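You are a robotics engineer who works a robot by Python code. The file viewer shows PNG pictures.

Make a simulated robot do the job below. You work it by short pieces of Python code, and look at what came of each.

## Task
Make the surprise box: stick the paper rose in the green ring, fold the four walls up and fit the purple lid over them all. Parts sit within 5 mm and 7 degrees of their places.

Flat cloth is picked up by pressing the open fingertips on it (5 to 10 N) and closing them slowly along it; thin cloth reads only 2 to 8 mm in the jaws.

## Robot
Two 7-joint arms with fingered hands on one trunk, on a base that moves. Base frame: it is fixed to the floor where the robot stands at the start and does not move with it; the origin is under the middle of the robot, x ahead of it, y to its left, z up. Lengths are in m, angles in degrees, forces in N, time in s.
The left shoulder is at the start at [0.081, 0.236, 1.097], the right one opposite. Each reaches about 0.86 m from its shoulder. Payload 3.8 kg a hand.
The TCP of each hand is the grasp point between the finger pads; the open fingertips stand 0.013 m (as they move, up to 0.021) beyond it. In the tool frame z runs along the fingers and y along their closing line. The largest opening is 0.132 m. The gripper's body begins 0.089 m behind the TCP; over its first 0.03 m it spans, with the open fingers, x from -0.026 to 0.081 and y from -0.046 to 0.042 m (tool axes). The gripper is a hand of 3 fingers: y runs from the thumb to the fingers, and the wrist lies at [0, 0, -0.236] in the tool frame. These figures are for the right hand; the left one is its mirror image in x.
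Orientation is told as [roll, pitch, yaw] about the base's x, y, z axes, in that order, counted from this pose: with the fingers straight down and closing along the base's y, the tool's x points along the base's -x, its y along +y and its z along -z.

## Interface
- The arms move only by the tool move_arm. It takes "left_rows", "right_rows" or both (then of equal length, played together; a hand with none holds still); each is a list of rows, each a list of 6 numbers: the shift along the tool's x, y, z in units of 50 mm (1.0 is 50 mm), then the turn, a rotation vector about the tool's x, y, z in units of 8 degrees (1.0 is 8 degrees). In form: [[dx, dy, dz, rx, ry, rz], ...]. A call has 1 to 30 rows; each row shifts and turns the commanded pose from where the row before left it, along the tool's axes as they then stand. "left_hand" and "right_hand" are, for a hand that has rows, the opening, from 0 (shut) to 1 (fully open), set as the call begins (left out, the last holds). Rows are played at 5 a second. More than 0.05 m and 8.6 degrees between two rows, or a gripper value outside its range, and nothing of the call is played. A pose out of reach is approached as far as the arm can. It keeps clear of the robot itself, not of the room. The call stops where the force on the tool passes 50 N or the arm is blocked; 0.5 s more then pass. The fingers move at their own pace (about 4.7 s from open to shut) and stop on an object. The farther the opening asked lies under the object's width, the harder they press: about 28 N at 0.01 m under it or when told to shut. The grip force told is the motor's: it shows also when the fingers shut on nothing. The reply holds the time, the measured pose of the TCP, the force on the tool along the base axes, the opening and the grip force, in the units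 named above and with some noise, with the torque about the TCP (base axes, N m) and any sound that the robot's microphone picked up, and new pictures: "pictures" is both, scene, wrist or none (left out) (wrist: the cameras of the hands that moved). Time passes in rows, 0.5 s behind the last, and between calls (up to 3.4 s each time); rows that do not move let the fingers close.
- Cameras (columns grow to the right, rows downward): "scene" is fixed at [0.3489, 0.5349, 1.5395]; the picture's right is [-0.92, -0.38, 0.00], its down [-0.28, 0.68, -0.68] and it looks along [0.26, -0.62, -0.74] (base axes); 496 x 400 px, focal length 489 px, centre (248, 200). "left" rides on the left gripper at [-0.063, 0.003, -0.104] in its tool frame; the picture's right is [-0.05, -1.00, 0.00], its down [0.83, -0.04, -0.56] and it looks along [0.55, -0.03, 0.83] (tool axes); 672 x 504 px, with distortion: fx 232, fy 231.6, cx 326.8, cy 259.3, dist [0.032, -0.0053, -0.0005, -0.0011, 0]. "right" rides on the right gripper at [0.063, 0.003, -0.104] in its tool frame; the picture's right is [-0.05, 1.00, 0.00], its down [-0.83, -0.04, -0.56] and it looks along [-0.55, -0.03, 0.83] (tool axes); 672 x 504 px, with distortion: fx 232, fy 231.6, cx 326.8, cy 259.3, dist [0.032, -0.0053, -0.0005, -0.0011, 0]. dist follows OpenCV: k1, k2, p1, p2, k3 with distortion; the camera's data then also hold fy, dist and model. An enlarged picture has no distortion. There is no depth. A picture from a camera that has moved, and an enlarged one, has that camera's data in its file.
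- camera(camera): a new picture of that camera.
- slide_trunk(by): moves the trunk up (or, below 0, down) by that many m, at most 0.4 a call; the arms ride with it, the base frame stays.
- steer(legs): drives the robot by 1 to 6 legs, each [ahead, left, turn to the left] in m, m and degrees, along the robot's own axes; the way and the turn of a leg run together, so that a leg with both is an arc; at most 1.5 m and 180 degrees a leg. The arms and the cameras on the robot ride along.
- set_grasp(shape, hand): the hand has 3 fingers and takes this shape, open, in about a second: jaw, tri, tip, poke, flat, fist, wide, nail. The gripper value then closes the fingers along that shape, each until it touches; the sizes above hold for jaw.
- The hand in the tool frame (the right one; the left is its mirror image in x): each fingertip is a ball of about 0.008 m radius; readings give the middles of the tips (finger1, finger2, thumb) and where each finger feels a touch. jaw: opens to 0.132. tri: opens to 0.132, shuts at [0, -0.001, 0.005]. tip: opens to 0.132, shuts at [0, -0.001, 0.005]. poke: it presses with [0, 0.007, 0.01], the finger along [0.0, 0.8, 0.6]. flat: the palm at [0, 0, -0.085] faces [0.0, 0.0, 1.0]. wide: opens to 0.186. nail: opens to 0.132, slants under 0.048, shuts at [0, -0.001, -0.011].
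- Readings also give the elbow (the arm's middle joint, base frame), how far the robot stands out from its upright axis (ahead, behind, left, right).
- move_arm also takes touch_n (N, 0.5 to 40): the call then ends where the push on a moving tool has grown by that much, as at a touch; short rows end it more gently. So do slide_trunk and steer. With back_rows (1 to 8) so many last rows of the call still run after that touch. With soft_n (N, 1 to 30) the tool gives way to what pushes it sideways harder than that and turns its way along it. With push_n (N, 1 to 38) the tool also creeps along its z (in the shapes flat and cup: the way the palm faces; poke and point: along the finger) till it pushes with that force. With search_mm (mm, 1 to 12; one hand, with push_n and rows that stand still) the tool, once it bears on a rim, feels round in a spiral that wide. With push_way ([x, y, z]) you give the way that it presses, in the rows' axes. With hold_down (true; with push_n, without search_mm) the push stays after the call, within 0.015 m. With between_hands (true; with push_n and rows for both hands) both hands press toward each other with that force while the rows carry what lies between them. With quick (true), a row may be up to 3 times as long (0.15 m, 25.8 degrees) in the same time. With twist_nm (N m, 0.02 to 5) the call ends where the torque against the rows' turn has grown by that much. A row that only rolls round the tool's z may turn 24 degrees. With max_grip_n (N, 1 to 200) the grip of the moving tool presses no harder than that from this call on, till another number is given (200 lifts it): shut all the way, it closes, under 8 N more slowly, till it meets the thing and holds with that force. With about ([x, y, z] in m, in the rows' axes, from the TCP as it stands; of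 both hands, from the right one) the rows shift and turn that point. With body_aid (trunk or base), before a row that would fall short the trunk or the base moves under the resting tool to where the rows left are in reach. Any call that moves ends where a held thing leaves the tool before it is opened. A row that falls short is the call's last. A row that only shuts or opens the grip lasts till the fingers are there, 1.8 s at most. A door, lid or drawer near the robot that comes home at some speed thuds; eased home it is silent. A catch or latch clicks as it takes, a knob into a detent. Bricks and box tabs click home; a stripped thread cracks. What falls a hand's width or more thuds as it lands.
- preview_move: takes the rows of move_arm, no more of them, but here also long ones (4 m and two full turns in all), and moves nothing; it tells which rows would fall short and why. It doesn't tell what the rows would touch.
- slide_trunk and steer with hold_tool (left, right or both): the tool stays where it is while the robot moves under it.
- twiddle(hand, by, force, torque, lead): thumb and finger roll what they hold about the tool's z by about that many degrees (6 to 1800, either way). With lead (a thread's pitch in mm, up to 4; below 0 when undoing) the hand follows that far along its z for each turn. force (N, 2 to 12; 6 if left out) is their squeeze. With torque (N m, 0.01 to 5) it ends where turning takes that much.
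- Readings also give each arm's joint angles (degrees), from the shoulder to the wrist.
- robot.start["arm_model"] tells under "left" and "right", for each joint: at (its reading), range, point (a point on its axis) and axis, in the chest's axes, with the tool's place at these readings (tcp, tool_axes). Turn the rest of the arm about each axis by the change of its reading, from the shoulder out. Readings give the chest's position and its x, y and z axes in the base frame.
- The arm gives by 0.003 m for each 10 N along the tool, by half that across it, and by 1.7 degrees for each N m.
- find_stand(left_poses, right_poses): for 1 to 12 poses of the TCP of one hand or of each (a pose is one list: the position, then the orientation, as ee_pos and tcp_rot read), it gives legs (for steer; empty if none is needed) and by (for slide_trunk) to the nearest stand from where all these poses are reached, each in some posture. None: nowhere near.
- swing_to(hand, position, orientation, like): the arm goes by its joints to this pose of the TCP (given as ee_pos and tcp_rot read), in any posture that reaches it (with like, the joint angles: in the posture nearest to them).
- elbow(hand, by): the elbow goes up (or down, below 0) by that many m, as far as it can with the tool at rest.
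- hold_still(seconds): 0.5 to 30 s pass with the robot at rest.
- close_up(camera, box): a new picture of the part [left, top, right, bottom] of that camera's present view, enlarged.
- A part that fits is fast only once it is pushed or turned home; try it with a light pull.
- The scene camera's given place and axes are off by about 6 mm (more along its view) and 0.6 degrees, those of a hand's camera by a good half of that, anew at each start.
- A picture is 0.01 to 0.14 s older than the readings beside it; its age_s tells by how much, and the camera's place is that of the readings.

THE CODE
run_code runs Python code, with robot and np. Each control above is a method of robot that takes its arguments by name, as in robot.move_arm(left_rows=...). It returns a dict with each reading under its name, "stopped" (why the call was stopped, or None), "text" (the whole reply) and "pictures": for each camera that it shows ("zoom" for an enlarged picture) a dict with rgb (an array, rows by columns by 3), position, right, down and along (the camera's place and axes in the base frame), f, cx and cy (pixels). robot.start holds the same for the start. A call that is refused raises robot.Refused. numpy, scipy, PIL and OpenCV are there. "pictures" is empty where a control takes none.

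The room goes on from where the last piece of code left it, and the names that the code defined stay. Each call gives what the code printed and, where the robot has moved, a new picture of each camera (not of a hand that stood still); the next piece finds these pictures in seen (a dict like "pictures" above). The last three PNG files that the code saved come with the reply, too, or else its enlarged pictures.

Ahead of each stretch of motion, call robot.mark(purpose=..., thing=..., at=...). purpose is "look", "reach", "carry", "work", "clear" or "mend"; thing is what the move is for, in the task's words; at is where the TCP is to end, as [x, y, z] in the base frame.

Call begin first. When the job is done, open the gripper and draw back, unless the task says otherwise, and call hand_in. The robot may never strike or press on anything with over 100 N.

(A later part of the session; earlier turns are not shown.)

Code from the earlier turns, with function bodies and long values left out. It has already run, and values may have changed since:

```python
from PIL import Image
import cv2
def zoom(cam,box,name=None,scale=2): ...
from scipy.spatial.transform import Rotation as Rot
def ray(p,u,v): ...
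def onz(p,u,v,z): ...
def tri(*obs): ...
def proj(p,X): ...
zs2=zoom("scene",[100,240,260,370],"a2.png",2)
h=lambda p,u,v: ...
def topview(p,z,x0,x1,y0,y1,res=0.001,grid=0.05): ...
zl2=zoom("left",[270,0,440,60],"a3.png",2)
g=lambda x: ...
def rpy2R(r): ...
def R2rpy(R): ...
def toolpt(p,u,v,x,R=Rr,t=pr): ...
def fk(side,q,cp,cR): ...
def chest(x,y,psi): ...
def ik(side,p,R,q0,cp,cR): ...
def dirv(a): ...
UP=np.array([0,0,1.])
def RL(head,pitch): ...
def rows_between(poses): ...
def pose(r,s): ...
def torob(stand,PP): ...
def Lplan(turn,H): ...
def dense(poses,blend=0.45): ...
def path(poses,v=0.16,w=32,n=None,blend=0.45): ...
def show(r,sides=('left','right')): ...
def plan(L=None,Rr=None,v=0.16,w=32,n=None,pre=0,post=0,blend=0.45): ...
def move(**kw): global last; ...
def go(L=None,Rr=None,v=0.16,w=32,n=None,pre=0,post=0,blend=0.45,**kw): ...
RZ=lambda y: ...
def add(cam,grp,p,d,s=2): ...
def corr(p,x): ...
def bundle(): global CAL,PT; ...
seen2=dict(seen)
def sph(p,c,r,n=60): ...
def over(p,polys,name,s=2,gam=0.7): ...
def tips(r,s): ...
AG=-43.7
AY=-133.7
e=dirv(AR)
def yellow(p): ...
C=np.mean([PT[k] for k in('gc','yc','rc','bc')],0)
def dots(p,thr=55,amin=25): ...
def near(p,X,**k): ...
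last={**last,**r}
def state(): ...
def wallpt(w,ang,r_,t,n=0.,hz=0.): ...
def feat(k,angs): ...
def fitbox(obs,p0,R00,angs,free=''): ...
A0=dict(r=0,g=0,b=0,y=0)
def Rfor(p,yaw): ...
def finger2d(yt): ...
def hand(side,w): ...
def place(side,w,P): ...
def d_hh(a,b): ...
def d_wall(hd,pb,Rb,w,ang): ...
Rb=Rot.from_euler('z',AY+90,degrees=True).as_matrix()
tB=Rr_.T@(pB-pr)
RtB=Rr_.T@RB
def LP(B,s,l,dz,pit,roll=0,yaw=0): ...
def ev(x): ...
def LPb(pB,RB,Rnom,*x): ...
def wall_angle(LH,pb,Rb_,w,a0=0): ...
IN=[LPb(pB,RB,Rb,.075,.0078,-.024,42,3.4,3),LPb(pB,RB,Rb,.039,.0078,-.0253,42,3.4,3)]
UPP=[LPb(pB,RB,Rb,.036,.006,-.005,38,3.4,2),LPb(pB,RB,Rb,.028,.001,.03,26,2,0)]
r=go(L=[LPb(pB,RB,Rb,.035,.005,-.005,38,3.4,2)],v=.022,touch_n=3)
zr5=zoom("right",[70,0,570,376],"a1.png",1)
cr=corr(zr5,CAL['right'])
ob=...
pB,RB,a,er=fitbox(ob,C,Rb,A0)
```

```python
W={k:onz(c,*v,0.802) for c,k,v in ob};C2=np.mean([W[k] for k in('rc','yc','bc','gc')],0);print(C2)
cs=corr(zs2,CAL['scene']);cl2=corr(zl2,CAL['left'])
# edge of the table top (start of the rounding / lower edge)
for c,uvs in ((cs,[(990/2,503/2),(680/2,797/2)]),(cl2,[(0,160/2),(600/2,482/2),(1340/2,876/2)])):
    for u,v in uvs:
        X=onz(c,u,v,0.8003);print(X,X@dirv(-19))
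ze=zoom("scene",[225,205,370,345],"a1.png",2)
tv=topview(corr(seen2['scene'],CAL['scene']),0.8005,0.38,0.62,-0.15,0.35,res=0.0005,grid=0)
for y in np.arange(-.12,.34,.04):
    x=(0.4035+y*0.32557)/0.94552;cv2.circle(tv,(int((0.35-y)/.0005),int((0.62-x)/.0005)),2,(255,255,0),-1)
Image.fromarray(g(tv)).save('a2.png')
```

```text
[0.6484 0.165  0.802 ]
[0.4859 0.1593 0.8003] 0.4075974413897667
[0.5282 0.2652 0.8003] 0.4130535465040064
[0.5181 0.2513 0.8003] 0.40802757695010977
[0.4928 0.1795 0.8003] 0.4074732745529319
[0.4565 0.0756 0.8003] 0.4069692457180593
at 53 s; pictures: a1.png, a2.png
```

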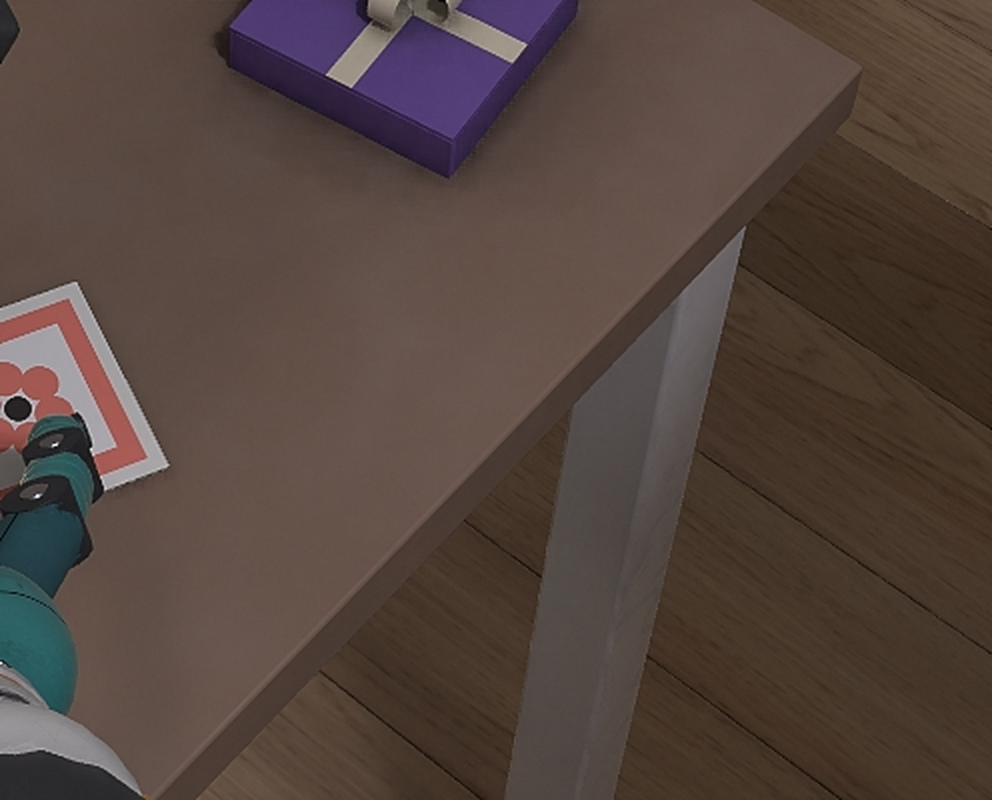

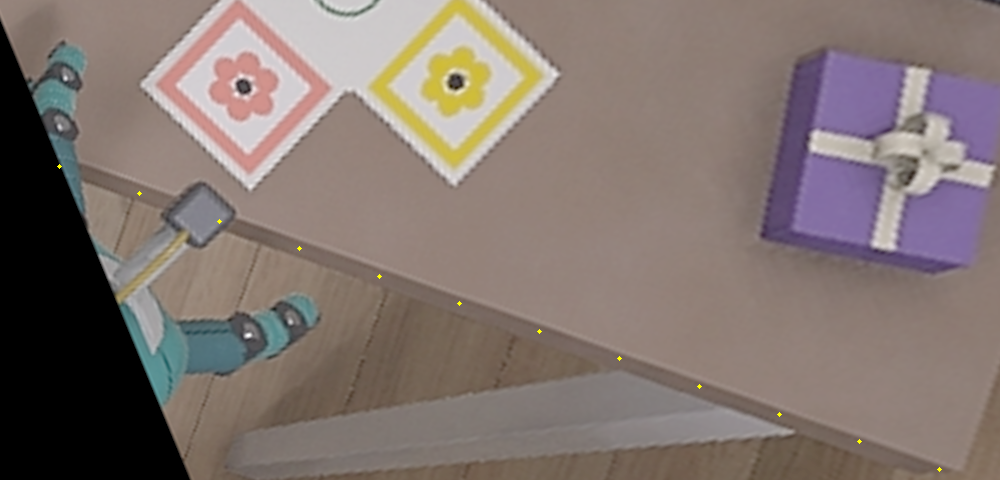

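```python
AN=160.7;nn=dirv(AN);ll=dirv(AN-90)
E=np.array([0.5525,0.198,0.802])
Y1=AY+(AN-45-AG)   # green at AN-45
Y2=Y1-180
RZm=lambda a:Rot.from_euler('z',a,degrees=True).as_matrix()
def LE(E,s,l,dz,pit=15,yaw=0): return (E+nn*s+ll*l+UP*dz,RL(AN-180+yaw,pit))
RH=place('right',.017,Rfor(E,Y1));Rb1=RZm(Y1)
ST=[LE(E,.08,0,-.042),LE(E,.076,0,.012),LE(E,.032,-.012,.036)]
ang=dict(A0)
for P in path(ST,v=.04):
    LH=place('left',.075,P)
    d={w:d_wall(LH,E,Rb1,w,ang[w]) for w in 'gb'}
    for w in 'gb': ang[w]=wall_angle(LH,E,Rb1,w,ang[w])
    s_=(LH[0]-E)@nn;dt=np.hypot(np.maximum(s_-.052,0),np.maximum(LH[0][:,2]-.8005,0))-LH[1]
    print(round((P[0]-E)@nn,3),round(P[0][2]-E[2],3),{k:(float(v[0]),v[1]) for k,v in d.items()},ang['g'],ang['b'],d_hh(LH,RH),'table',round(dt.min(),3),[float(d_wall(RH,E,Rb1,w,ang[w])[0]) for w in 'gb'])
LW=[(C+e*.11+UP*.055,RL(-35,32)),LE(E,.105,0,.03,22),ST[0]]
for P in path([pose(last,'left')]+LW):
    LH=place('left',.12,P);s_=(LH[0]-E)@nn;dt=np.hypot(np.maximum(s_-.052,0),np.maximum(LH[0][:,2]-.8005,0))-LH[1];print(P[0],round(dt.min(),3),end=';')
print()
print(robot.preview_move(left_rows=rows_between([pose(last,'left')]+LW+ST[1:]))['text'])
print(robot.preview_move(right_rows=rows_between([pose(last,'right'),Rfor(C2,AY+90),Rfor(E,Y1),Rfor(E,Y1-90),Rfor(E,Y2)]))['text'])
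cp,cR=np.array(last['chest position']),np.array(last['chest axes']).T;q=np.array(last['left_joint angles'])
for p,R in LW+ST[1:]:
    q,er=ik('left',p,R,q,cp,cR);print(np.round(q),round(er,1),fk('left',q,cp,cR)[2][3])
```

```text
0.08 -0.042 {'g': (11.4, 'f1'), 'b': (23.1, 'th1')} 0.0 0.0 (67, 'f2', 'f2') table 0.013 [21.3, 21.3]
0.08 -0.039 {'g': (8.4, 'f1'), 'b': (20.1, 'th1')} 0.0 0.0 (66, 'f2', 'f2') table 0.012 [21.3, 21.3]
0.079 -0.033 {'g': (2.3, 'f1'), 'b': (14.0, 'th1')} 0.0 0.0 (62, 'f2', 'f2') table 0.012 [21.3, 21.3]
0.079 -0.025 {'g': (-4.9, 'f1'), 'b': (6.5, 'th1')} 5.0 0.0 (58, 'f2', 'f2') table 0.011 [21.3, 21.3]
0.078 -0.017 {'g': (-6.6, 'f1'), 'b': (-0.9, 'th1')} 11.0 1.0 (55, 'f2', 'f2') table 0.011 [21.3, 21.3]
0.078 -0.009 {'g': (-7.1, 'f1'), 'b': (-7.3, 'th1')} 17.0 8.0 (53, 'f2', 'f2') table 0.01 [21.3, 21.3]
0.076 -0.002 {'g': (-7.5, 'f1'), 'b': (-6.6, 'th1')} 26.0 14.0 (50, 'f2', 'f2') table 0.012 [21.3, 21.3]
0.073 0.006 {'g': (-6.9, 'f2'), 'b': (-6.7, 'th1')} 36.0 20.0 (47, 'th2', 'f1') table 0.01 [21.3, 21.3]
0.069 0.012 {'g': (-7.2, 'f2'), 'b': (-6.7, 'th1')} 46.0 29.0 (42, 'th2', 'f1') table 0.008 [21.3, 21.3]
0.064 0.018 {'g': (-7.2, 'f2'), 'b': (-5.9, 'th2')} 57.0 38.0 (37, 'th2', 'f1') table 0.004 [21.3, 21.3]
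0.058 0.022 {'g': (-6.5, 'f2'), 'b': (-5.0, 'th2')} 67.0 46.0 (33, 'th2', 'f1') table 0.004 [21.1, 21.3]
0.051 0.026 {'g': (-6.4, 'f2'), 'b': (-4.6, 'th2')} 77.0 53.0 (27, 'th2', 'f1') table 0.006 [19.9, 21.3]
0.044 0.029 {'g': (-6.1, 'f2'), 'b': (-4.8, 'th2')} 86.0 61.0 (22, 'th2', 'f1') table 0.01 [17.6, 17.4]
0.038 0.033 {'g': (-5.5, 'f2'), 'b': (-3.9, 'th2')} 94.0 67.0 (18, 'th2', 'f1') table 0.013 [8.6, 11.5]
0.034 0.035 {'g': (-3.1, 'f2'), 'b': (-2.8, 'th2')} 98.0 71.0 (16, 'th2', 'f1') table 0.016 [3.7, 7.4]
0.032 0.036 {'g': (-1.7, 'f2'), 'b': (-1.4, 'th2')} 101.0 73.0 (15, 'th2', 'f1') table 0.017 [0.1, 5.3]
[0.609  0.2059 0.8541] 0.029;[0.6    0.2133 0.8546] 0.03;[0.5819 0.2281 0.8555] 0.032;[0.5575 0.2437 0.8554] 0.034;[0.5292 0.2479 0.8512] 0.03;[0.5013 0.2427 0.8442] 0.024;[0.4741 0.2368 0.8357] 0.031;[0.4615 0.2307 0.812 ] 0.034;[0.4685 0.2274 0.7858] 0.021;[0.4742 0.2254 0.7686] 0.015;[0.477  0.2244 0.76  ] 0.013;
left hand would fall short: row 2 (row 2: joint 4 at its end (1 is at the shoulder); short by 0.018 m and 3.0 degrees; another posture of the arm reaches the last pose; with body_aid the robot looks for a place from which the rows are in reach)
left fingertips at the last pose, as now bent (base frame): [[0.55, 0.263, 0.849], [0.544, 0.265, 0.826], [0.497, 0.124, 0.838]]
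every row is in reach
right fingertips at the last pose, as now bent (base frame): [[0.563, 0.214, 0.817], [0.57, 0.191, 0.816], [0.539, 0.189, 0.817]]
[  48.   57.  -29.  127. -128.   48.  -78.] 0.0 [0.1594 0.5514 0.9193]
[   4.  -11.   -0.  143. -146.   69. -132.] 9.7 [0.008  0.1948 0.7788]
[  -0.  -10.   -2.  128. -133.   49. -148.] 0.0 [-0.0166  0.1965  0.7845]
[   3.  -13.   -2.  136. -141.   58. -139.] 0.0 [0.0052 0.1835 0.7828]
[  10.  -19.   -5.  134. -151.   61. -136.] 0.0 [0.0501 0.162  0.7839]
at 53 s; pictures: scene
```

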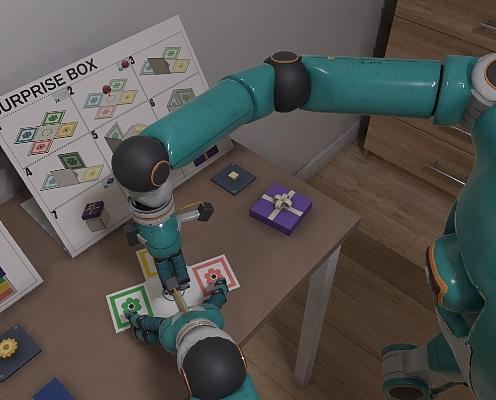

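```python
E=np.array([0.5525,0.198,0.802])+ll*.03+nn*.004;SE=.048
RH=place('right',.017,Rfor(E,Y1))
ST=[LE(E,.080,-.002,-.038,8,-8),LE(E,.078,-.002,.014,8,-8),LE(E,.036,-.002,.036,8,-3)]
def tabled(LH):
    s_=(LH[0]-E)@nn;return round((np.hypot(np.maximum(s_-SE,0),np.maximum(LH[0][:,2]-.8005,0))-LH[1]).min(),3)
ang=dict(A0)
for P in path(ST,v=.05):
    LH=place('left',.075,P)
    d={w:d_wall(LH,E,Rb1,w,ang[w]) for w in 'gb'}
    for w in 'gb': ang[w]=wall_angle(LH,E,Rb1,w,ang[w])
    T_=[(P[0]+P[1]@np.array(t)-E)@Rb1 for t in([-.012,.046,.0045],[0,-.046,.0045])]
    print(round((P[0]-E)@nn,3),round(P[0][2]-E[2],3),{k:(float(v[0]),v[1]) for k,v in d.items()},ang['g'],ang['b'],d_hh(LH,RH),'table',tabled(LH),[float(d_wall(RH,E,Rb1,w,ang[w])[0]) for w in 'gb'],T_)
LW=[LE(E,.05,0,.05,26,-14),LE(E,.095,0,.025,14,-10),ST[0]]
print([tabled(place('left',.12,P)) for P in path([pose(last,'left')]+LW)])
print(robot.preview_move(left_rows=rows_between([pose(last,'left')]+LW+ST[1:]))['text'])
q=np.array(last['left_joint angles'])
for p,R in LW+ST[1:]:
    q,er=ik('left',p,R,q,cp,cR);print(np.round(q),round(er,1),fk('left',q,cp,cR)[2][3])
```

```text
0.08 -0.038 {'g': (10.4, 'f1'), 'b': (24.0, 'th1')} 0.0 0.0 (60, 'f2', 'f2') table 0.012 [21.3, 21.3] [array([-0.0176,  0.0779, -0.0267]), array([-0.092 ,  0.0239, -0.0386])]
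0.08 -0.034 {'g': (6.6, 'f1'), 'b': (20.2, 'th1')} 0.0 0.0 (58, 'f2', 'f2') table 0.011 [21.3, 21.3] [array([-0.0175,  0.0778, -0.0229]), array([-0.0919,  0.0238, -0.0348])]
0.08 -0.027 {'g': (-1.0, 'f1'), 'b': (12.6, 'th1')} 1.0 0.0 (54, 'f2', 'f2') table 0.011 [21.3, 21.3] [array([-0.0172,  0.0776, -0.0154]), array([-0.0917,  0.0236, -0.0272])]
0.079 -0.017 {'g': (-8.9, 'f1'), 'b': (3.3, 'th1')} 9.0 0.0 (50, 'f2', 'f2') table 0.011 [21.3, 21.3] [array([-0.017 ,  0.0774, -0.0059]), array([-0.0915,  0.0233, -0.0178])]
0.079 -0.008 {'g': (-8.8, 'f1'), 'b': (-6.0, 'th1')} 21.0 5.0 (47, 'f2', 'f2') table 0.011 [21.3, 21.3] [array([-0.0167,  0.0771,  0.0036]), array([-0.0912,  0.0231, -0.0083])]
0.078 0.002 {'g': (-8.1, 'f2'), 'b': (-9.4, 'th1')} 34.0 13.0 (45, 'f2', 'f2') table 0.012 [21.3, 21.3] [array([-0.0158,  0.0763,  0.013 ]), array([-0.0902,  0.0221,  0.0011])]
0.074 0.01 {'g': (-8.0, 'f2'), 'b': (-9.1, 'th1')} 47.0 23.0 (43, 'f2', 'f2') table 0.009 [21.3, 21.3] [array([-0.0134,  0.074 ,  0.0217]), array([-0.0874,  0.0193,  0.0099])]
0.068 0.018 {'g': (-7.2, 'f2'), 'b': (-8.1, 'th2')} 57.0 34.0 (39, 'f2', 'f1') table 0.006 [21.3, 21.3] [array([-0.0095,  0.0702,  0.0291]), array([-0.0828,  0.0146,  0.0172])]
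0.06 0.023 {'g': (-7.0, 'f2'), 'b': (-7.7, 'th2')} 67.0 45.0 (33, 'th2', 'f1') table 0.005 [21.1, 21.3] [array([-0.0044,  0.0654,  0.0346]), array([-0.0768,  0.0087,  0.0227])]
0.052 0.028 {'g': (-6.2, 'f2'), 'b': (-7.2, 'th2')} 76.0 56.0 (26, 'th2', 'f1') table 0.009 [20.1, 21.3] [array([0.0011, 0.0602, 0.039 ]), array([-0.0703,  0.0021,  0.0271])]
0.044 0.032 {'g': (-5.2, 'f2'), 'b': (-6.9, 'th2')} 83.0 67.0 (18, 'th2', 'f1') table 0.013 [18.8, 11.5] [array([0.0063, 0.0552, 0.0431]), array([-0.0642, -0.004 ,  0.0312])]
0.039 0.035 {'g': (-3.3, 'f2'), 'b': (-4.3, 'th2')} 87.0 74.0 (13, 'th2', 'f1') table 0.016 [17.0, 4.2] [array([0.0097, 0.0519, 0.0459]), array([-0.0601, -0.008 ,  0.034 ])]
0.036 0.036 {'g': (-1.7, 'f2'), 'b': (-1.9, 'th2')} 90.0 77.0 (10, 'th2', 'f1') table 0.017 [13.4, 1.1] [array([0.0114, 0.0503, 0.0473]), array([-0.0581, -0.01  ,  0.0354])]
[np.float64(0.029), np.float64(0.029), np.float64(0.03), np.float64(0.03), np.float64(0.029), np.float64(0.02), np.float64(0.021), np.float64(0.014), np.float64(0.01), np.float64(0.008)]
every row is in reach
left fingertips at the last pose, as now bent (base frame): [[0.558, 0.303, 0.85], [0.555, 0.304, 0.826], [0.499, 0.166, 0.839]]
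[  34.   53.  -23.  135. -136.   45.  -79.] 0.0 [0.1021 0.5341 0.8806]
[  14.   50.  -20.  135. -145.   22.  -86.] 0.0 [0.004  0.5083 0.8632]
[  14.   44.  -28.  121. -149.    5.  -91.] 0.0 [0.0048 0.4816 0.8386]
[  14.   44.  -23.  129. -149.   14.  -88.] 0.0 [0.0048 0.4836 0.8402]
[  19.   32.  -20.  130. -157.   27.  -86.] 0.0 [0.0373 0.4328 0.7995]
at 53 s; pictures: scene
```

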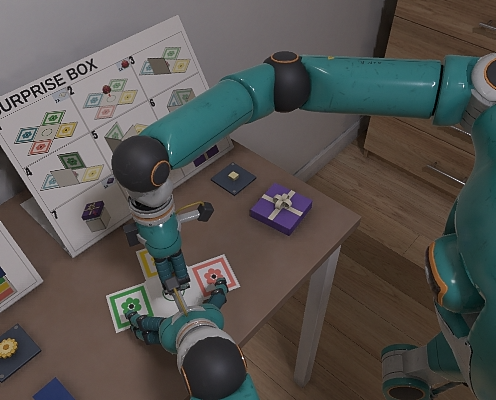

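```python
P=Rfor(C2+UP*.008,AY+90)
robot.mark(purpose="mend",thing="paper rose",at=list(map(float,Rfor(C2,AY+90)[0])))
LW=[LE(E,.05,0,.05,26,-14),LE(E,.10,0,.025,14,-10),ST[0]]
r=go(L=LW,Rr=[Rfor(C2+UP*.025,AY+90),P],v=.10,left_hand=0.57)
zr5=zoom("right",[70,0,570,376],"a1.png",1);print([d for d in dots(zr5) if 90<d[1]<1100])
zg2=zoom("right",[265,175,375,270],"a3.png",1)
```

```text
t 56.3 stopped: None
left [0.4818, 0.2506, 0.7646] [-0.2, -82.2, -26.9] F [0.0, 0.5, 1.0] M [-0.02, -0.01, 0.03] w 0.0757 g 0.0 
   tips [[-0.0114, 0.0452, 0.0051], [0.0119, 0.0449, 0.0052], [0.0006, -0.0471, 0.0043]] q [13.3, 43.2, -27.2, 120.8, -140.9, 5.5, -99.9] el [-0.0004, 0.4778, 0.8379]
right [0.6529, 0.1671, 0.8267] [3.2, 0.9, 47.4] F [0.3, -0.3, 0.1] M [0.0, -0.01, 0.04] w 0.0161 g 12.0 
   tips [[0.0126, 0.0182, 0.0048], [-0.0123, 0.0141, 0.005], [0.0, -0.0139, 0.0032]] q [102.3, 34.7, -66.4, 70.4, 84.6, -91.1, -63.4] el [0.5549, -0.1183, 1.061]
   right_touch : [[0.0066, 0.0148, 0.0134], [-0.0063, 0.0125, 0.0135], [0.0011, -0.0082, 0.0062]]
   left joints allow a turn about the tool's z of : [90.0, -270.0]
   right joints allow a turn about the tool's z of : [240.0, -100.0]
[((np.float64(322.17), np.float64(45.24)), np.int32(827)), ((np.float64(299.5), np.float64(281.58)), np.int32(711)), ((np.float64(155.35), np.float64(291.44)), np.int32(300)), ((np.float64(363.59), np.float64(300.31)), np.int32(251)), ((np.float64(313.75), np.float64(320.77)), np.int32(172)), ((np.float64(340.28), np.float64(411.84)), np.int32(119))]
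at 56 s; pictures: scene, right, left, a1.png, a3.png
```

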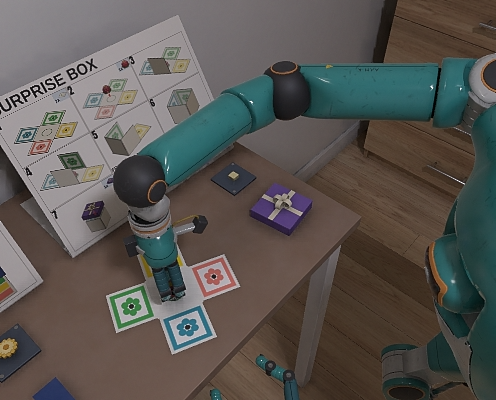

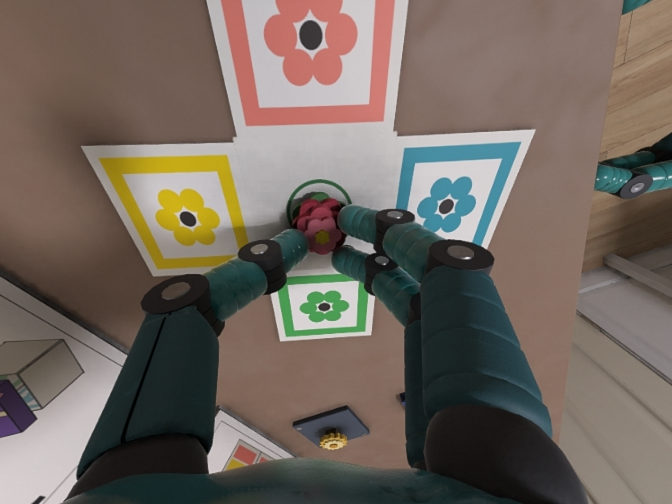

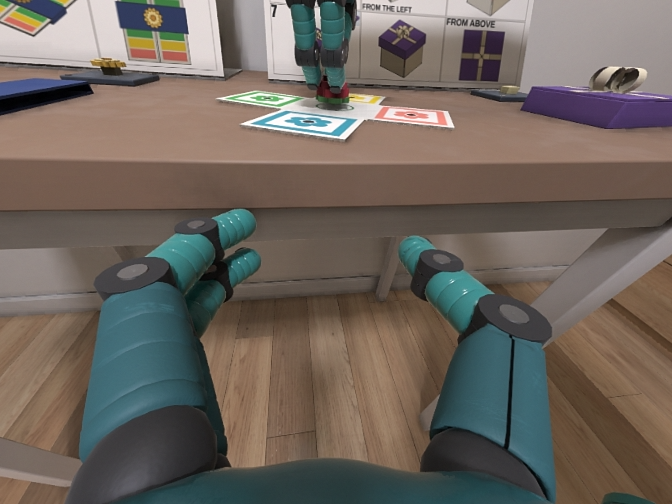

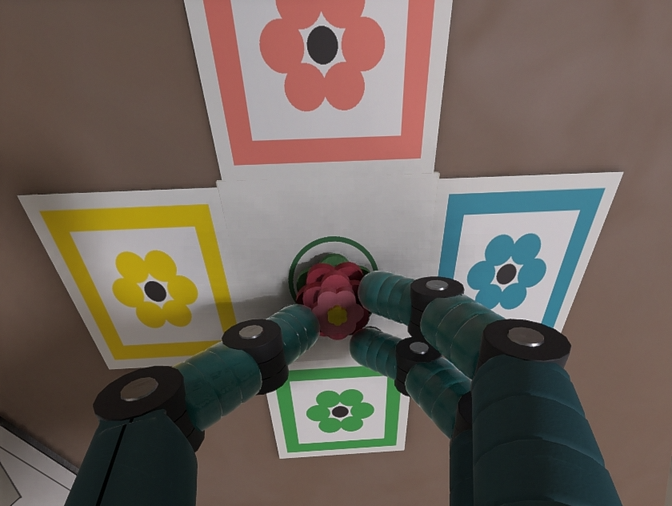

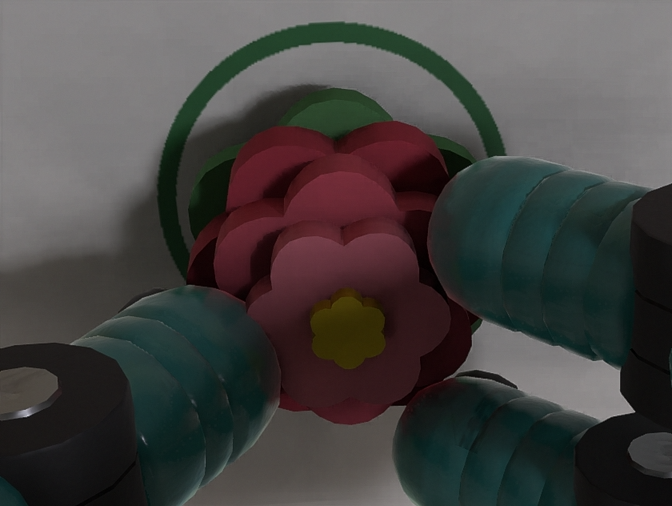

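```python
zg3=zoom("left",[285,55,385,130],"a2.png",2)
zg4=zoom("left",[205,70,465,150],"a1.png",2)
cr=corr(zr5,CAL['right'])
ob=[(cr,k,v) for k,v in dict(rc=(322.2,45.2),yc=(155.35,291.4),bc=(507,273.5),gc=(340.3,411.8),y2=(18,195),y1=(109,369),b1=(623,172),g2=(279,459),g1=(404,450)).items()]
pB,RB,a,er=fitbox(ob,C2,Rb,A0);print(pB,Rot.from_matrix(RB).as_euler('xyz',degrees=True),er)
pr,Rr_=pose(last,'right');print('held centre - ring (box axes)',RB.T@(pr+Rr_@tB-pB),Rot.from_matrix(RB.T@Rr_@RtB).as_euler('xyz',degrees=True))
```

```text
[0.6474 0.1643 0.8035] [  0.6129   0.28   -43.7969] 1.2291061830096148
held centre - ring (box axes) [-0.0006  0.0028  0.0043] [-0.3581 -0.0998  0.3549]
at 56 s; pictures: a2.png, a1.png
```

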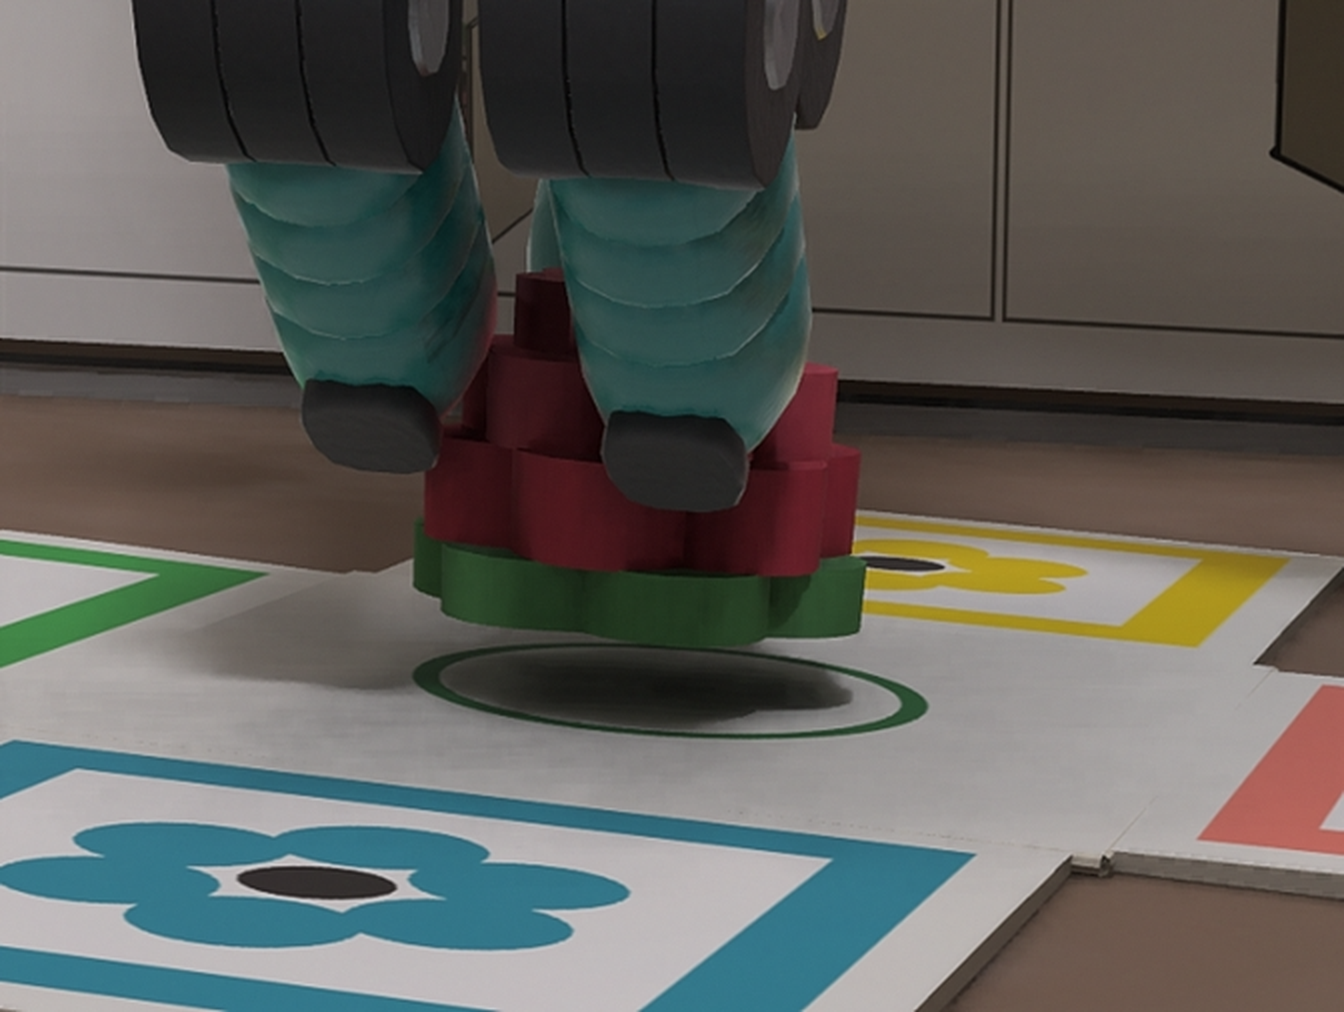

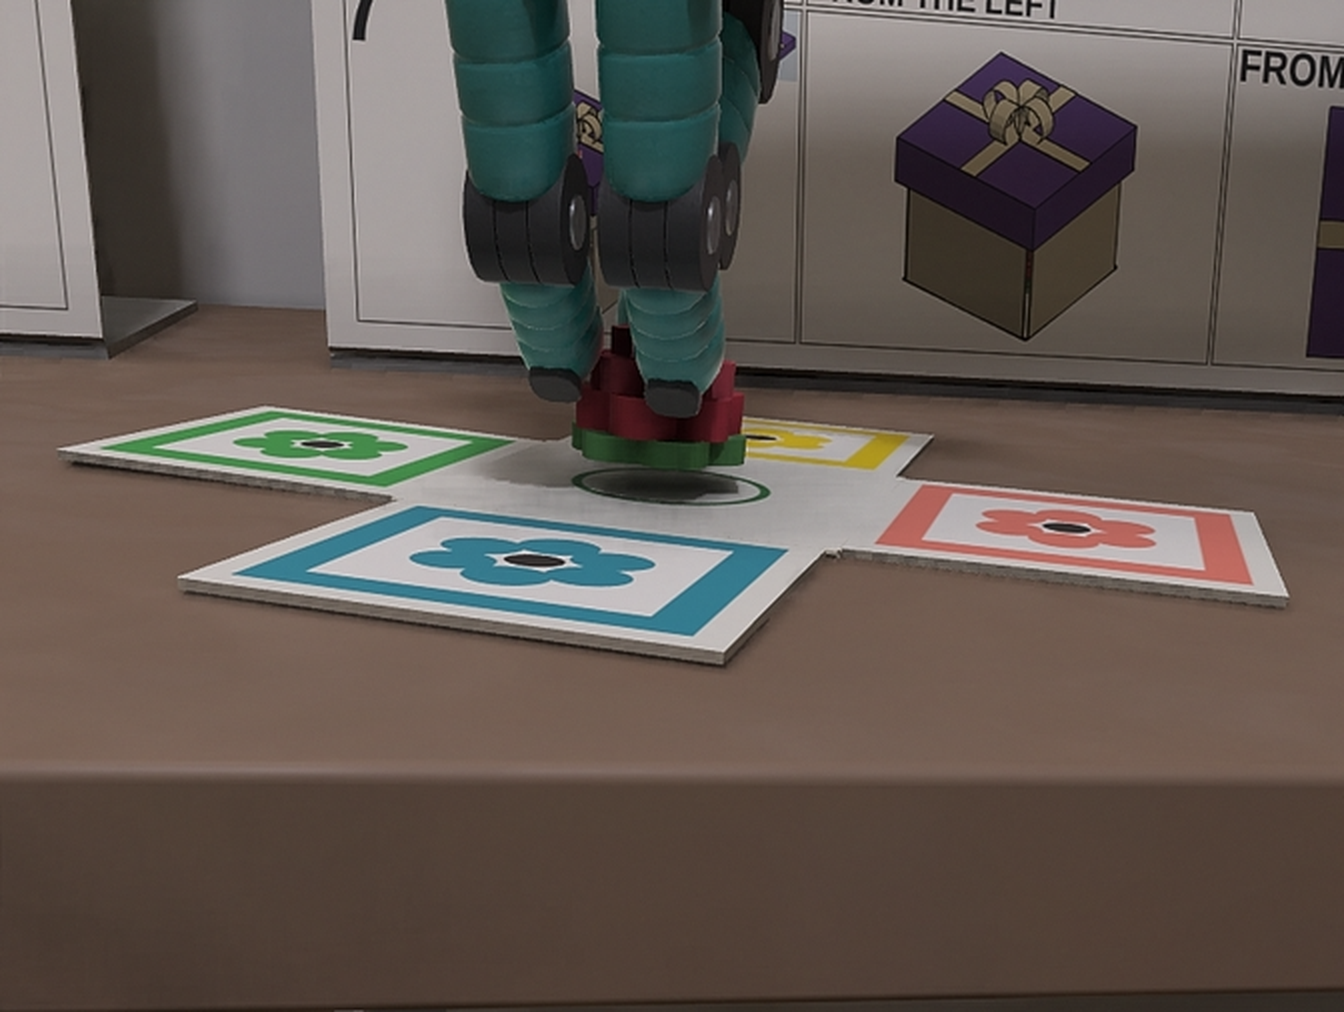

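```python
def wrows(side,ds):
    R=pose(last,side)[1];return [[float(v) for v in R.T@np.array(d)/.05]+[0.,0.,0.] for d in ds]
def down(side='right'): return [float(v) for v in pose(last,side)[1].T@(-UP)]
sh=RB@np.array([0.0002,-0.0022,0])
robot.mark(purpose="mend",thing="paper rose",at=[0.6515,0.1655,0.821])
r=move(right_rows=wrows('right',[sh*.5-UP*.001,sh*.5-UP*.0015,-UP*.0015,-UP*.001]))
r=move(right_rows=[[0.]*6]*16,push_n=22,push_way=down())
zg3=zoom("left",[285,55,385,130],"a2.png",1)
robot.mark(purpose="work",thing="paper rose",at=[0.6515,0.1655,0.829])
r=move(right_rows=wrows('right',[UP*z/1000 for z in [3,3,2.5,1.5,1,1]+[.6]*14+[1,1,.6]]))
state()
zg4=zoom("left",[205,60,465,150],"a1.png",2)
```

```text
t 57.4 stopped: None
right [0.6505, 0.1656, 0.8239] [3.2, 0.9, 47.4] F [0.1, 0.4, -0.1] M [-0.01, 0.0, -0.01] w 0.0161 g 12.0 
   tips [[0.0126, 0.0182, 0.0048], [-0.0123, 0.0141, 0.005], [0.0, -0.0139, 0.0032]] q [101.7, 35.0, -66.4, 71.2, 84.4, -90.7, -63.0] el [0.5567, -0.1199, 1.0569]
   right_touch : [[0.0069, 0.0154, 0.013], [-0.0069, 0.0112, 0.0139], [0.0017, -0.0077, 0.0062]]
   right joints allow a turn about the tool's z of : [240.0, -110.0]
t 60.8 stopped: None
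right [0.6524, 0.165, 0.8221] [3.3, 0.6, 47.6] F [-1.8, -2.9, 22.2] M [-0.06, 0.16, 0.0] w 0.0173 g 11.7 
   tips [[0.0126, 0.0182, 0.0048], [-0.0123, 0.0141, 0.005], [0.0, -0.0136, 0.0015]] q [101.4, 34.7, -66.3, 70.7, 84.0, -90.5, -63.4] el [0.5537, -0.12, 1.0564]
   left_mean force : [-0.03, -0.05, 0.18]
   right_mean force : [-1.01, -3.36, 19.85]
   right_touch : [[0.0091, 0.0168, 0.012], [-0.0073, 0.0123, 0.0134], [0.0013, -0.0125, 0.0097]]
   right joints allow a turn about the tool's z of : [240.0, -100.0]
t 65.7 stopped: None
right [0.6521, 0.1654, 0.8343] [3.2, 0.8, 47.4] F [-0.8, 0.0, -0.6] M [0.01, 0.01, -0.01] w 0.0158 g 12.2 
   tips [[0.012, 0.0181, 0.006], [-0.0123, 0.0141, 0.005], [0.0, -0.0136, 0.0015]] q [102.2, 35.1, -65.5, 71.3, 84.5, -91.9, -63.0] el [0.5544, -0.121, 1.0626]
   right_touch : [[0.0074, 0.0155, 0.0127], [-0.0072, 0.0121, 0.0131], [0.0014, -0.0081, 0.0061]]
   right joints allow a turn about the tool's z of : [240.0, -110.0]
Traceback (most recent call last):
  File "code50", line 12, in <module>
    state()
    ~~~~~^^
  File "code34", line 10, in state
    print('z',last['right_ee_pos'],'F',last.get('right_mean force'),'yellow',yellow(z),'ringtop',ringtop,'gap',round(yellow(z)[1]-ringtop,1),[tuple(map(float,d[0])) for d in dots(zs5) if 140<d[1]<210])
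                                                                             ~~~~~~^^^
  File "code22", line 4, in yellow
    n,l,s_,c=cv2.connectedComponentsWithStats(m);i=1+np.argmin(np.linalg.norm(c[1:]-np.array(m.shape[::-1])/2,axis=1)+1e4*(s_[1:,4]<100));return c[i]+.5
                                                     ~~~~~~~~~^^^^^^^^^^^^^^^^^^^^^^^^^^^^^^^^^^^^^^^^^^^^^^^^^^^^^^^^^^^^^^^^^^^^^^^^^^^
ValueError: attempt to get argmin of an empty sequence
at 66 s; pictures: scene, right, a2.png
```

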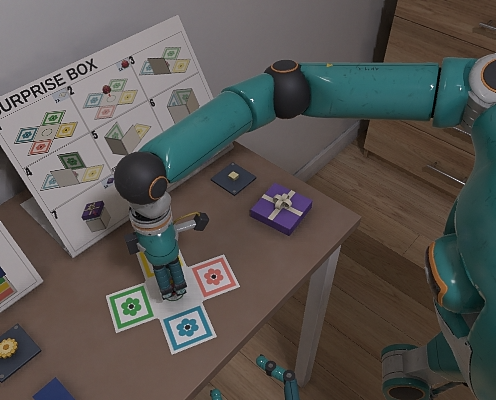

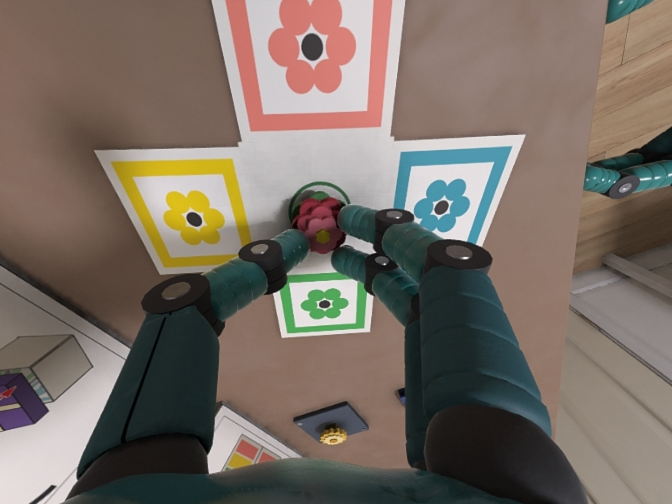

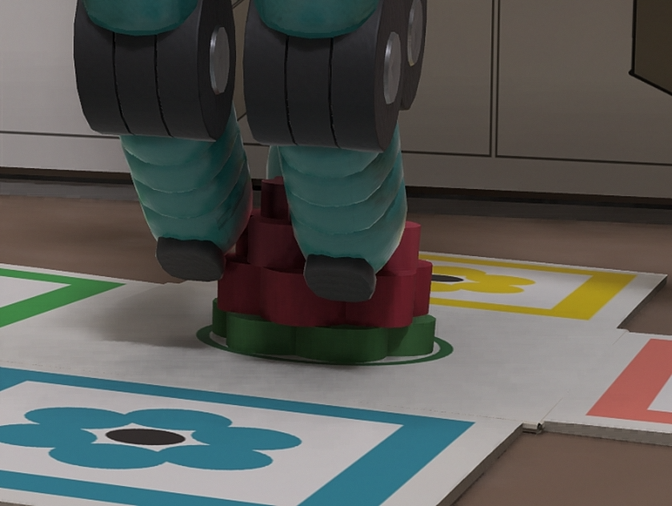

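```python
def ringtop():
    z=zoom("right",[265,175,375,270]);a=z['rgb'].astype(int);col=a[:,335:355].mean(1);return int(np.argmax(col[:,1]>col[:,0]+15))
robot.mark(purpose="mend",thing="paper rose",at=[0.6515,0.1655,0.821])
r=move(right_rows=wrows('right',[UP*z/1000 for z in(2,1,-3,-4,-4,-2.5,-1.5)]))
pw=pose(last,'right')[1].T@np.array([-0.03,-0.12,-1]);pw=[float(v) for v in pw/np.linalg.norm(pw)]
r=move(right_rows=[[0.]*6]*16,push_n=20,push_way=pw)
back=-pose(last,'right')[1]@np.array(pw)
r=move(right_rows=wrows('right',[back*z/1000 for z in(3,3,2,1)])+[[0.]*6]*24)
print(ringtop())
```

```text
t 67.3 stopped: None
right [0.6519, 0.165, 0.8237] [3.1, 0.7, 47.5] F [-0.5, -0.3, 3.1] M [0.02, 0.02, 0.03] w 0.0158 g 12.0 
   tips [[0.012, 0.0181, 0.006], [-0.0126, 0.0131, 0.0048], [0.0, -0.0136, 0.0015]] q [101.3, 34.7, -65.8, 70.9, 83.8, -91.1, -63.2] el [0.5525, -0.1224, 1.0533]
   right_touch : [[0.0067, 0.0163, 0.0128], [-0.007, 0.012, 0.0128], [0.0006, -0.0082, 0.0059]]
   right joints allow a turn about the tool's z of : [240.0, -100.0]
t 70.8 stopped: None
right [0.653, 0.1656, 0.8228] [3.2, 0.3, 47.5] F [-0.1, -2.1, 20.9] M [-0.02, 0.05, 0.02] w 0.018 g 12.2 
   tips [[0.0127, 0.0191, 0.0055], [-0.0116, 0.0137, 0.0033], [0.0, -0.0136, 0.0015]] q [101.0, 34.8, -65.5, 71.1, 83.4, -90.7, -63.4] el [0.5531, -0.1186, 1.0495]
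   left_mean force : [-0.1, 0.04, 0.03]
   right_mean force : [0.06, -1.2, 18.71]
   right_touch : [[0.0083, 0.0174, 0.0132], [-0.0066, 0.0122, 0.0127], [0.0024, -0.0107, 0.0087]]
   right joints allow a turn about the tool's z of : [240.0, -100.0]
t 76.5 stopped: None
right [0.6532, 0.1658, 0.823] [3.2, 0.7, 47.6] F [-0.2, -0.4, 6.4] M [0.0, 0.0, 0.01] w 0.0174 g 11.4 
   tips [[0.0127, 0.0191, 0.0055], [-0.0116, 0.0137, 0.0033], [0.0, -0.0136, 0.0015]] q [101.1, 34.6, -65.4, 70.7, 83.4, -91.2, -63.5] el [0.5534, -0.1186, 1.0531]
   left_mean force : [-0.05, -0.04, -0.02]
   right_mean force : [-0.7, -1.07, 5.12]
   right_touch : [[0.0083, 0.0171, 0.0127], [-0.0071, 0.0121, 0.0132], [0.0016, -0.0096, 0.0065]]
   right joints allow a turn about the tool's z of : [240.0, -100.0]
59
at 77 s; pictures: scene, right, 179_zoom.png
```

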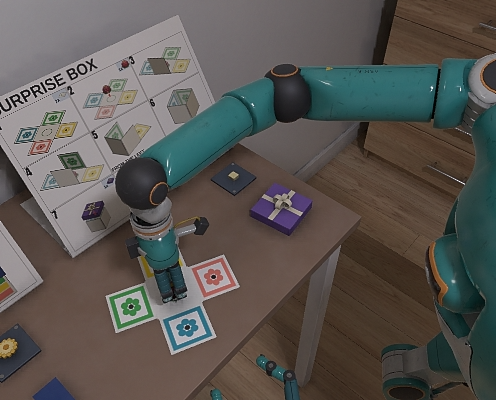

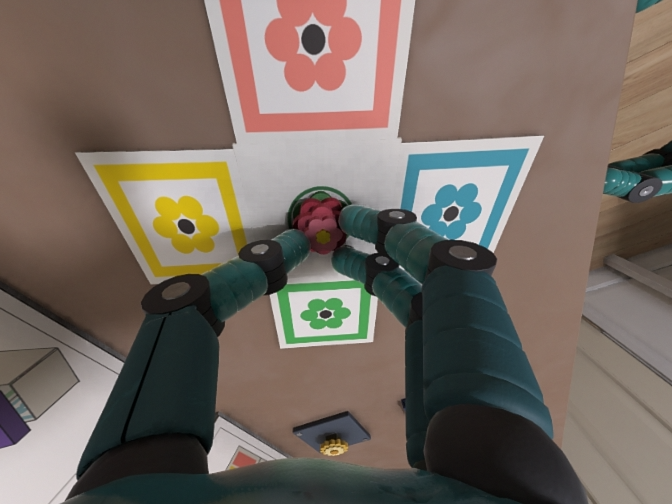

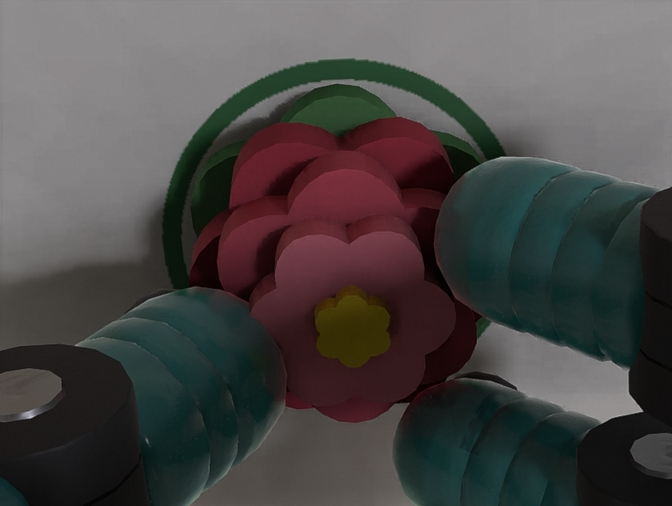

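```python
robot.mark(purpose="work",thing="paper rose",at=[0.653,0.1658,0.831])
r=move(right_rows=wrows('right',[UP*z/1000 for z in [.7,.7,.5]+[.3]*23+[.5]*4]))
print(ringtop())
zg4=zoom("left",[205,60,465,150],"a1.png",2)
```

```text
t 82.6 stopped: None
right [0.6522, 0.1641, 0.8309] [3.2, 0.9, 47.4] F [-0.3, -0.2, 0.0] M [0.01, -0.01, -0.01] w 0.0168 g 12.0 
   tips [[0.0127, 0.0191, 0.0055], [-0.0116, 0.0137, 0.0033], [0.0, -0.0136, 0.0015]] q [101.6, 34.9, -65.0, 71.1, 83.8, -92.0, -63.2] el [0.5555, -0.1213, 1.0584]
   right_touch : [[0.0063, 0.0157, 0.0131], [-0.0075, 0.0115, 0.0133], [0.0013, -0.0083, 0.0059]]
   right joints allow a turn about the tool's z of : [240.0, -100.0]
58
at 83 s; pictures: scene, right, a1.png
```

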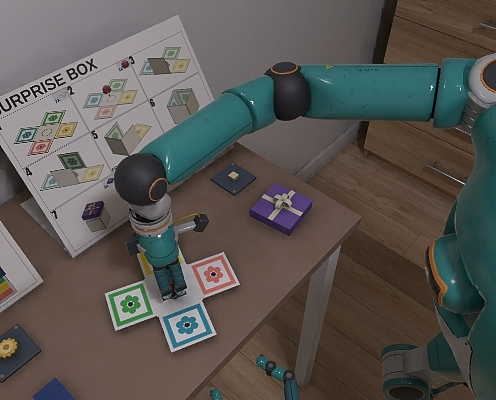

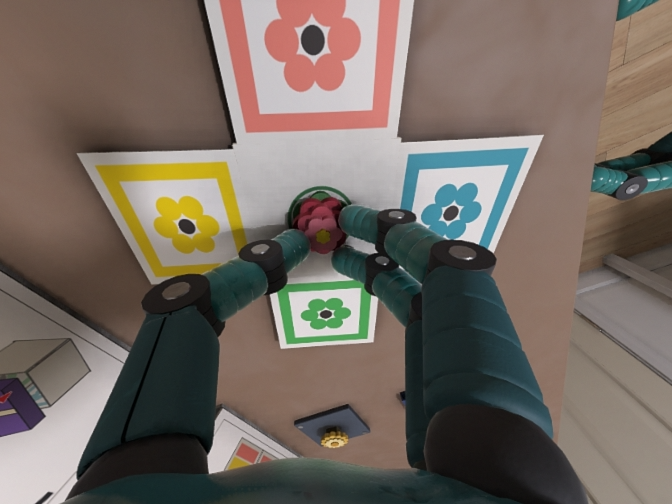

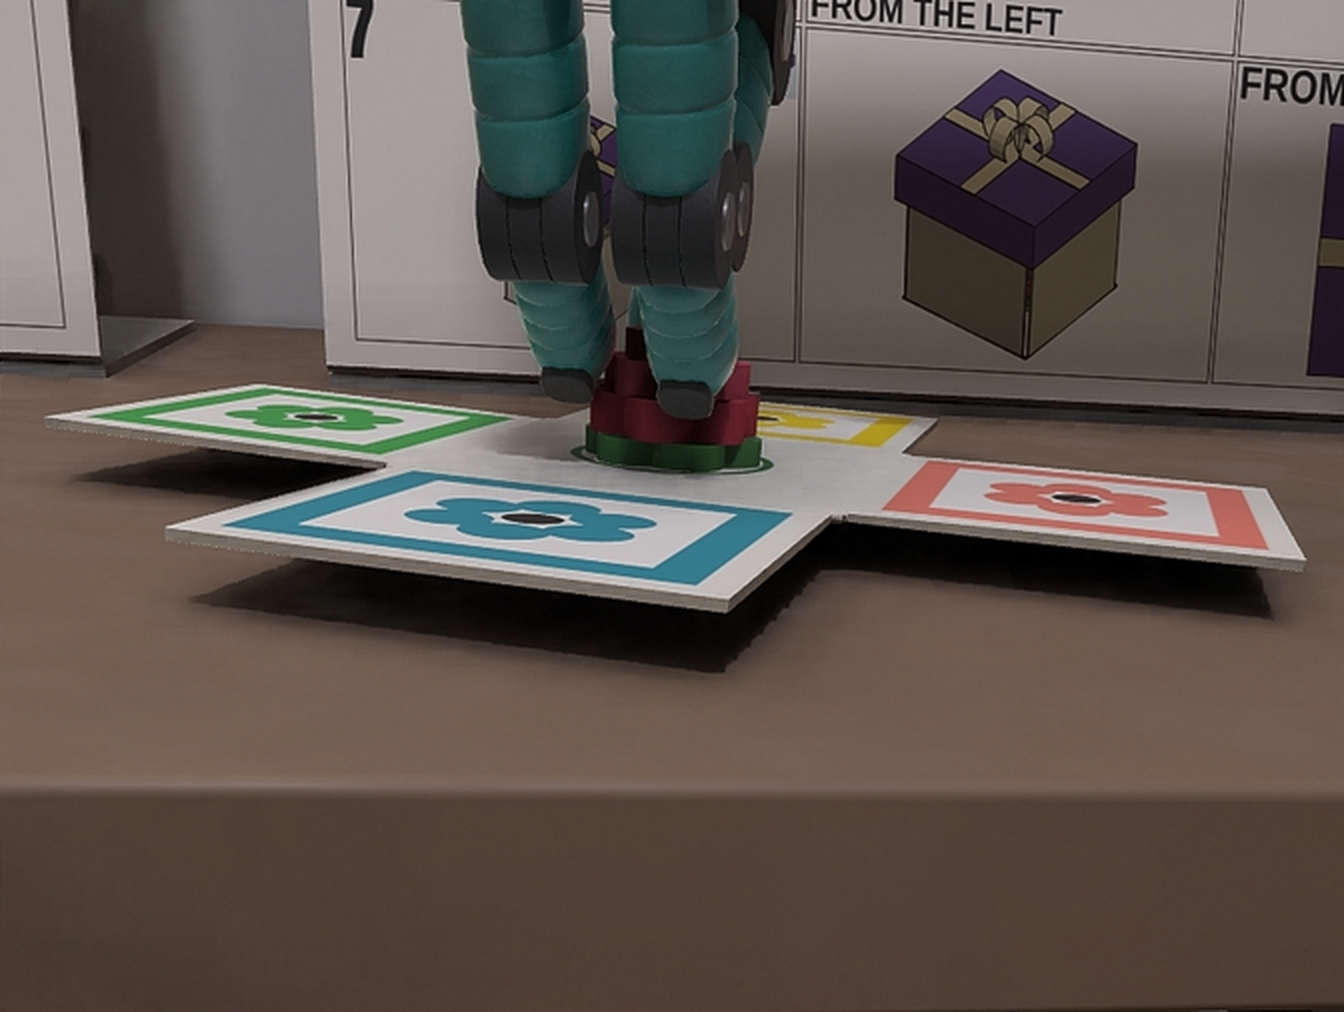

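```python
def dot_at(p,uv,rad=22):
    a=p['rgb'].astype(float);u,v=int(uv[0]),int(uv[1]);v0=max(0,v-rad);u0=max(0,u-rad);s=a[v0:v+rad,u0:u+rad]
    mx=s.max(2);m=((mx<mx.min()+22)&(mx-s.min(2)<20)).astype('u1')
    n,l,s_,c=cv2.connectedComponentsWithStats(m);i=1+np.argmax(s_[1:,4]);return c[i]+.5+[u0,v0]
zr5=zoom("right",[70,0,570,376]);cr=corr(zr5,CAL['right']);pr,Rr_=pose(last,'right')
ob=[(cr,k,dot_at(cr,proj(cr,pr+Rr_@(tB+[0.001,0,0.001]+RtB@feat(k,A0)))[0],30 if k=='rc' else 18)) for k in('rc','yc','bc','gc')]
print([o[2] for o in ob])
pB,RB,a,er=fitbox(ob,pr+Rr_@tB,Rr_@RtB,A0);print(pB,Rot.from_matrix(RB).as_euler('xyz',degrees=True),er)
assert er<2
tB=Rr_.T@(pB-pr);RtB=Rr_.T@RB;print(tB)
P=Rfor(E+UP*.007,Y1);print(P[0],R2rpy(P[1]))
robot.mark(purpose="carry",thing="box card, by the paper rose",at=list(map(float,P[0])))
r=go(Rr=[P],w=22,v=.05)
print(ringtop())
zg4=zoom("left",[80,40,600,260],"a1.png",2)
```

```text
[array([325.0242,  51.6088]), array([153.7164, 301.6803]), array([512.7338, 283.446 ]), array([342.3889, 421.873 ])]
[0.6473 0.164  0.8119] [  0.5063   0.2028 -43.7528] 0.47331456523429827
[0.0031 0.0024 0.0192]
[0.5601 0.2323 0.828 ] [  3.0073   1.4103 116.8498]
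t 86.5 stopped: None
right [0.5606, 0.2338, 0.8272] [2.9, 1.6, 116.6] F [-0.3, 0.1, -0.5] M [0.03, -0.01, 0.0] w 0.0168 g 11.8 
   tips [[0.0127, 0.0191, 0.0055], [-0.0116, 0.0137, 0.0033], [0.0, -0.0136, 0.0015]] q [105.8, 23.4, -69.6, 74.0, 83.5, -94.2, -116.8] el [0.5361, -0.0533, 1.0586]
   right_touch : [[0.0075, 0.0154, 0.0127], [-0.0071, 0.0121, 0.0122], [0.0006, -0.0084, 0.0047]]
   right joints allow a turn about the tool's z of : [290.0, -50.0]
60
at 87 s; pictures: scene, right, a1.png
```

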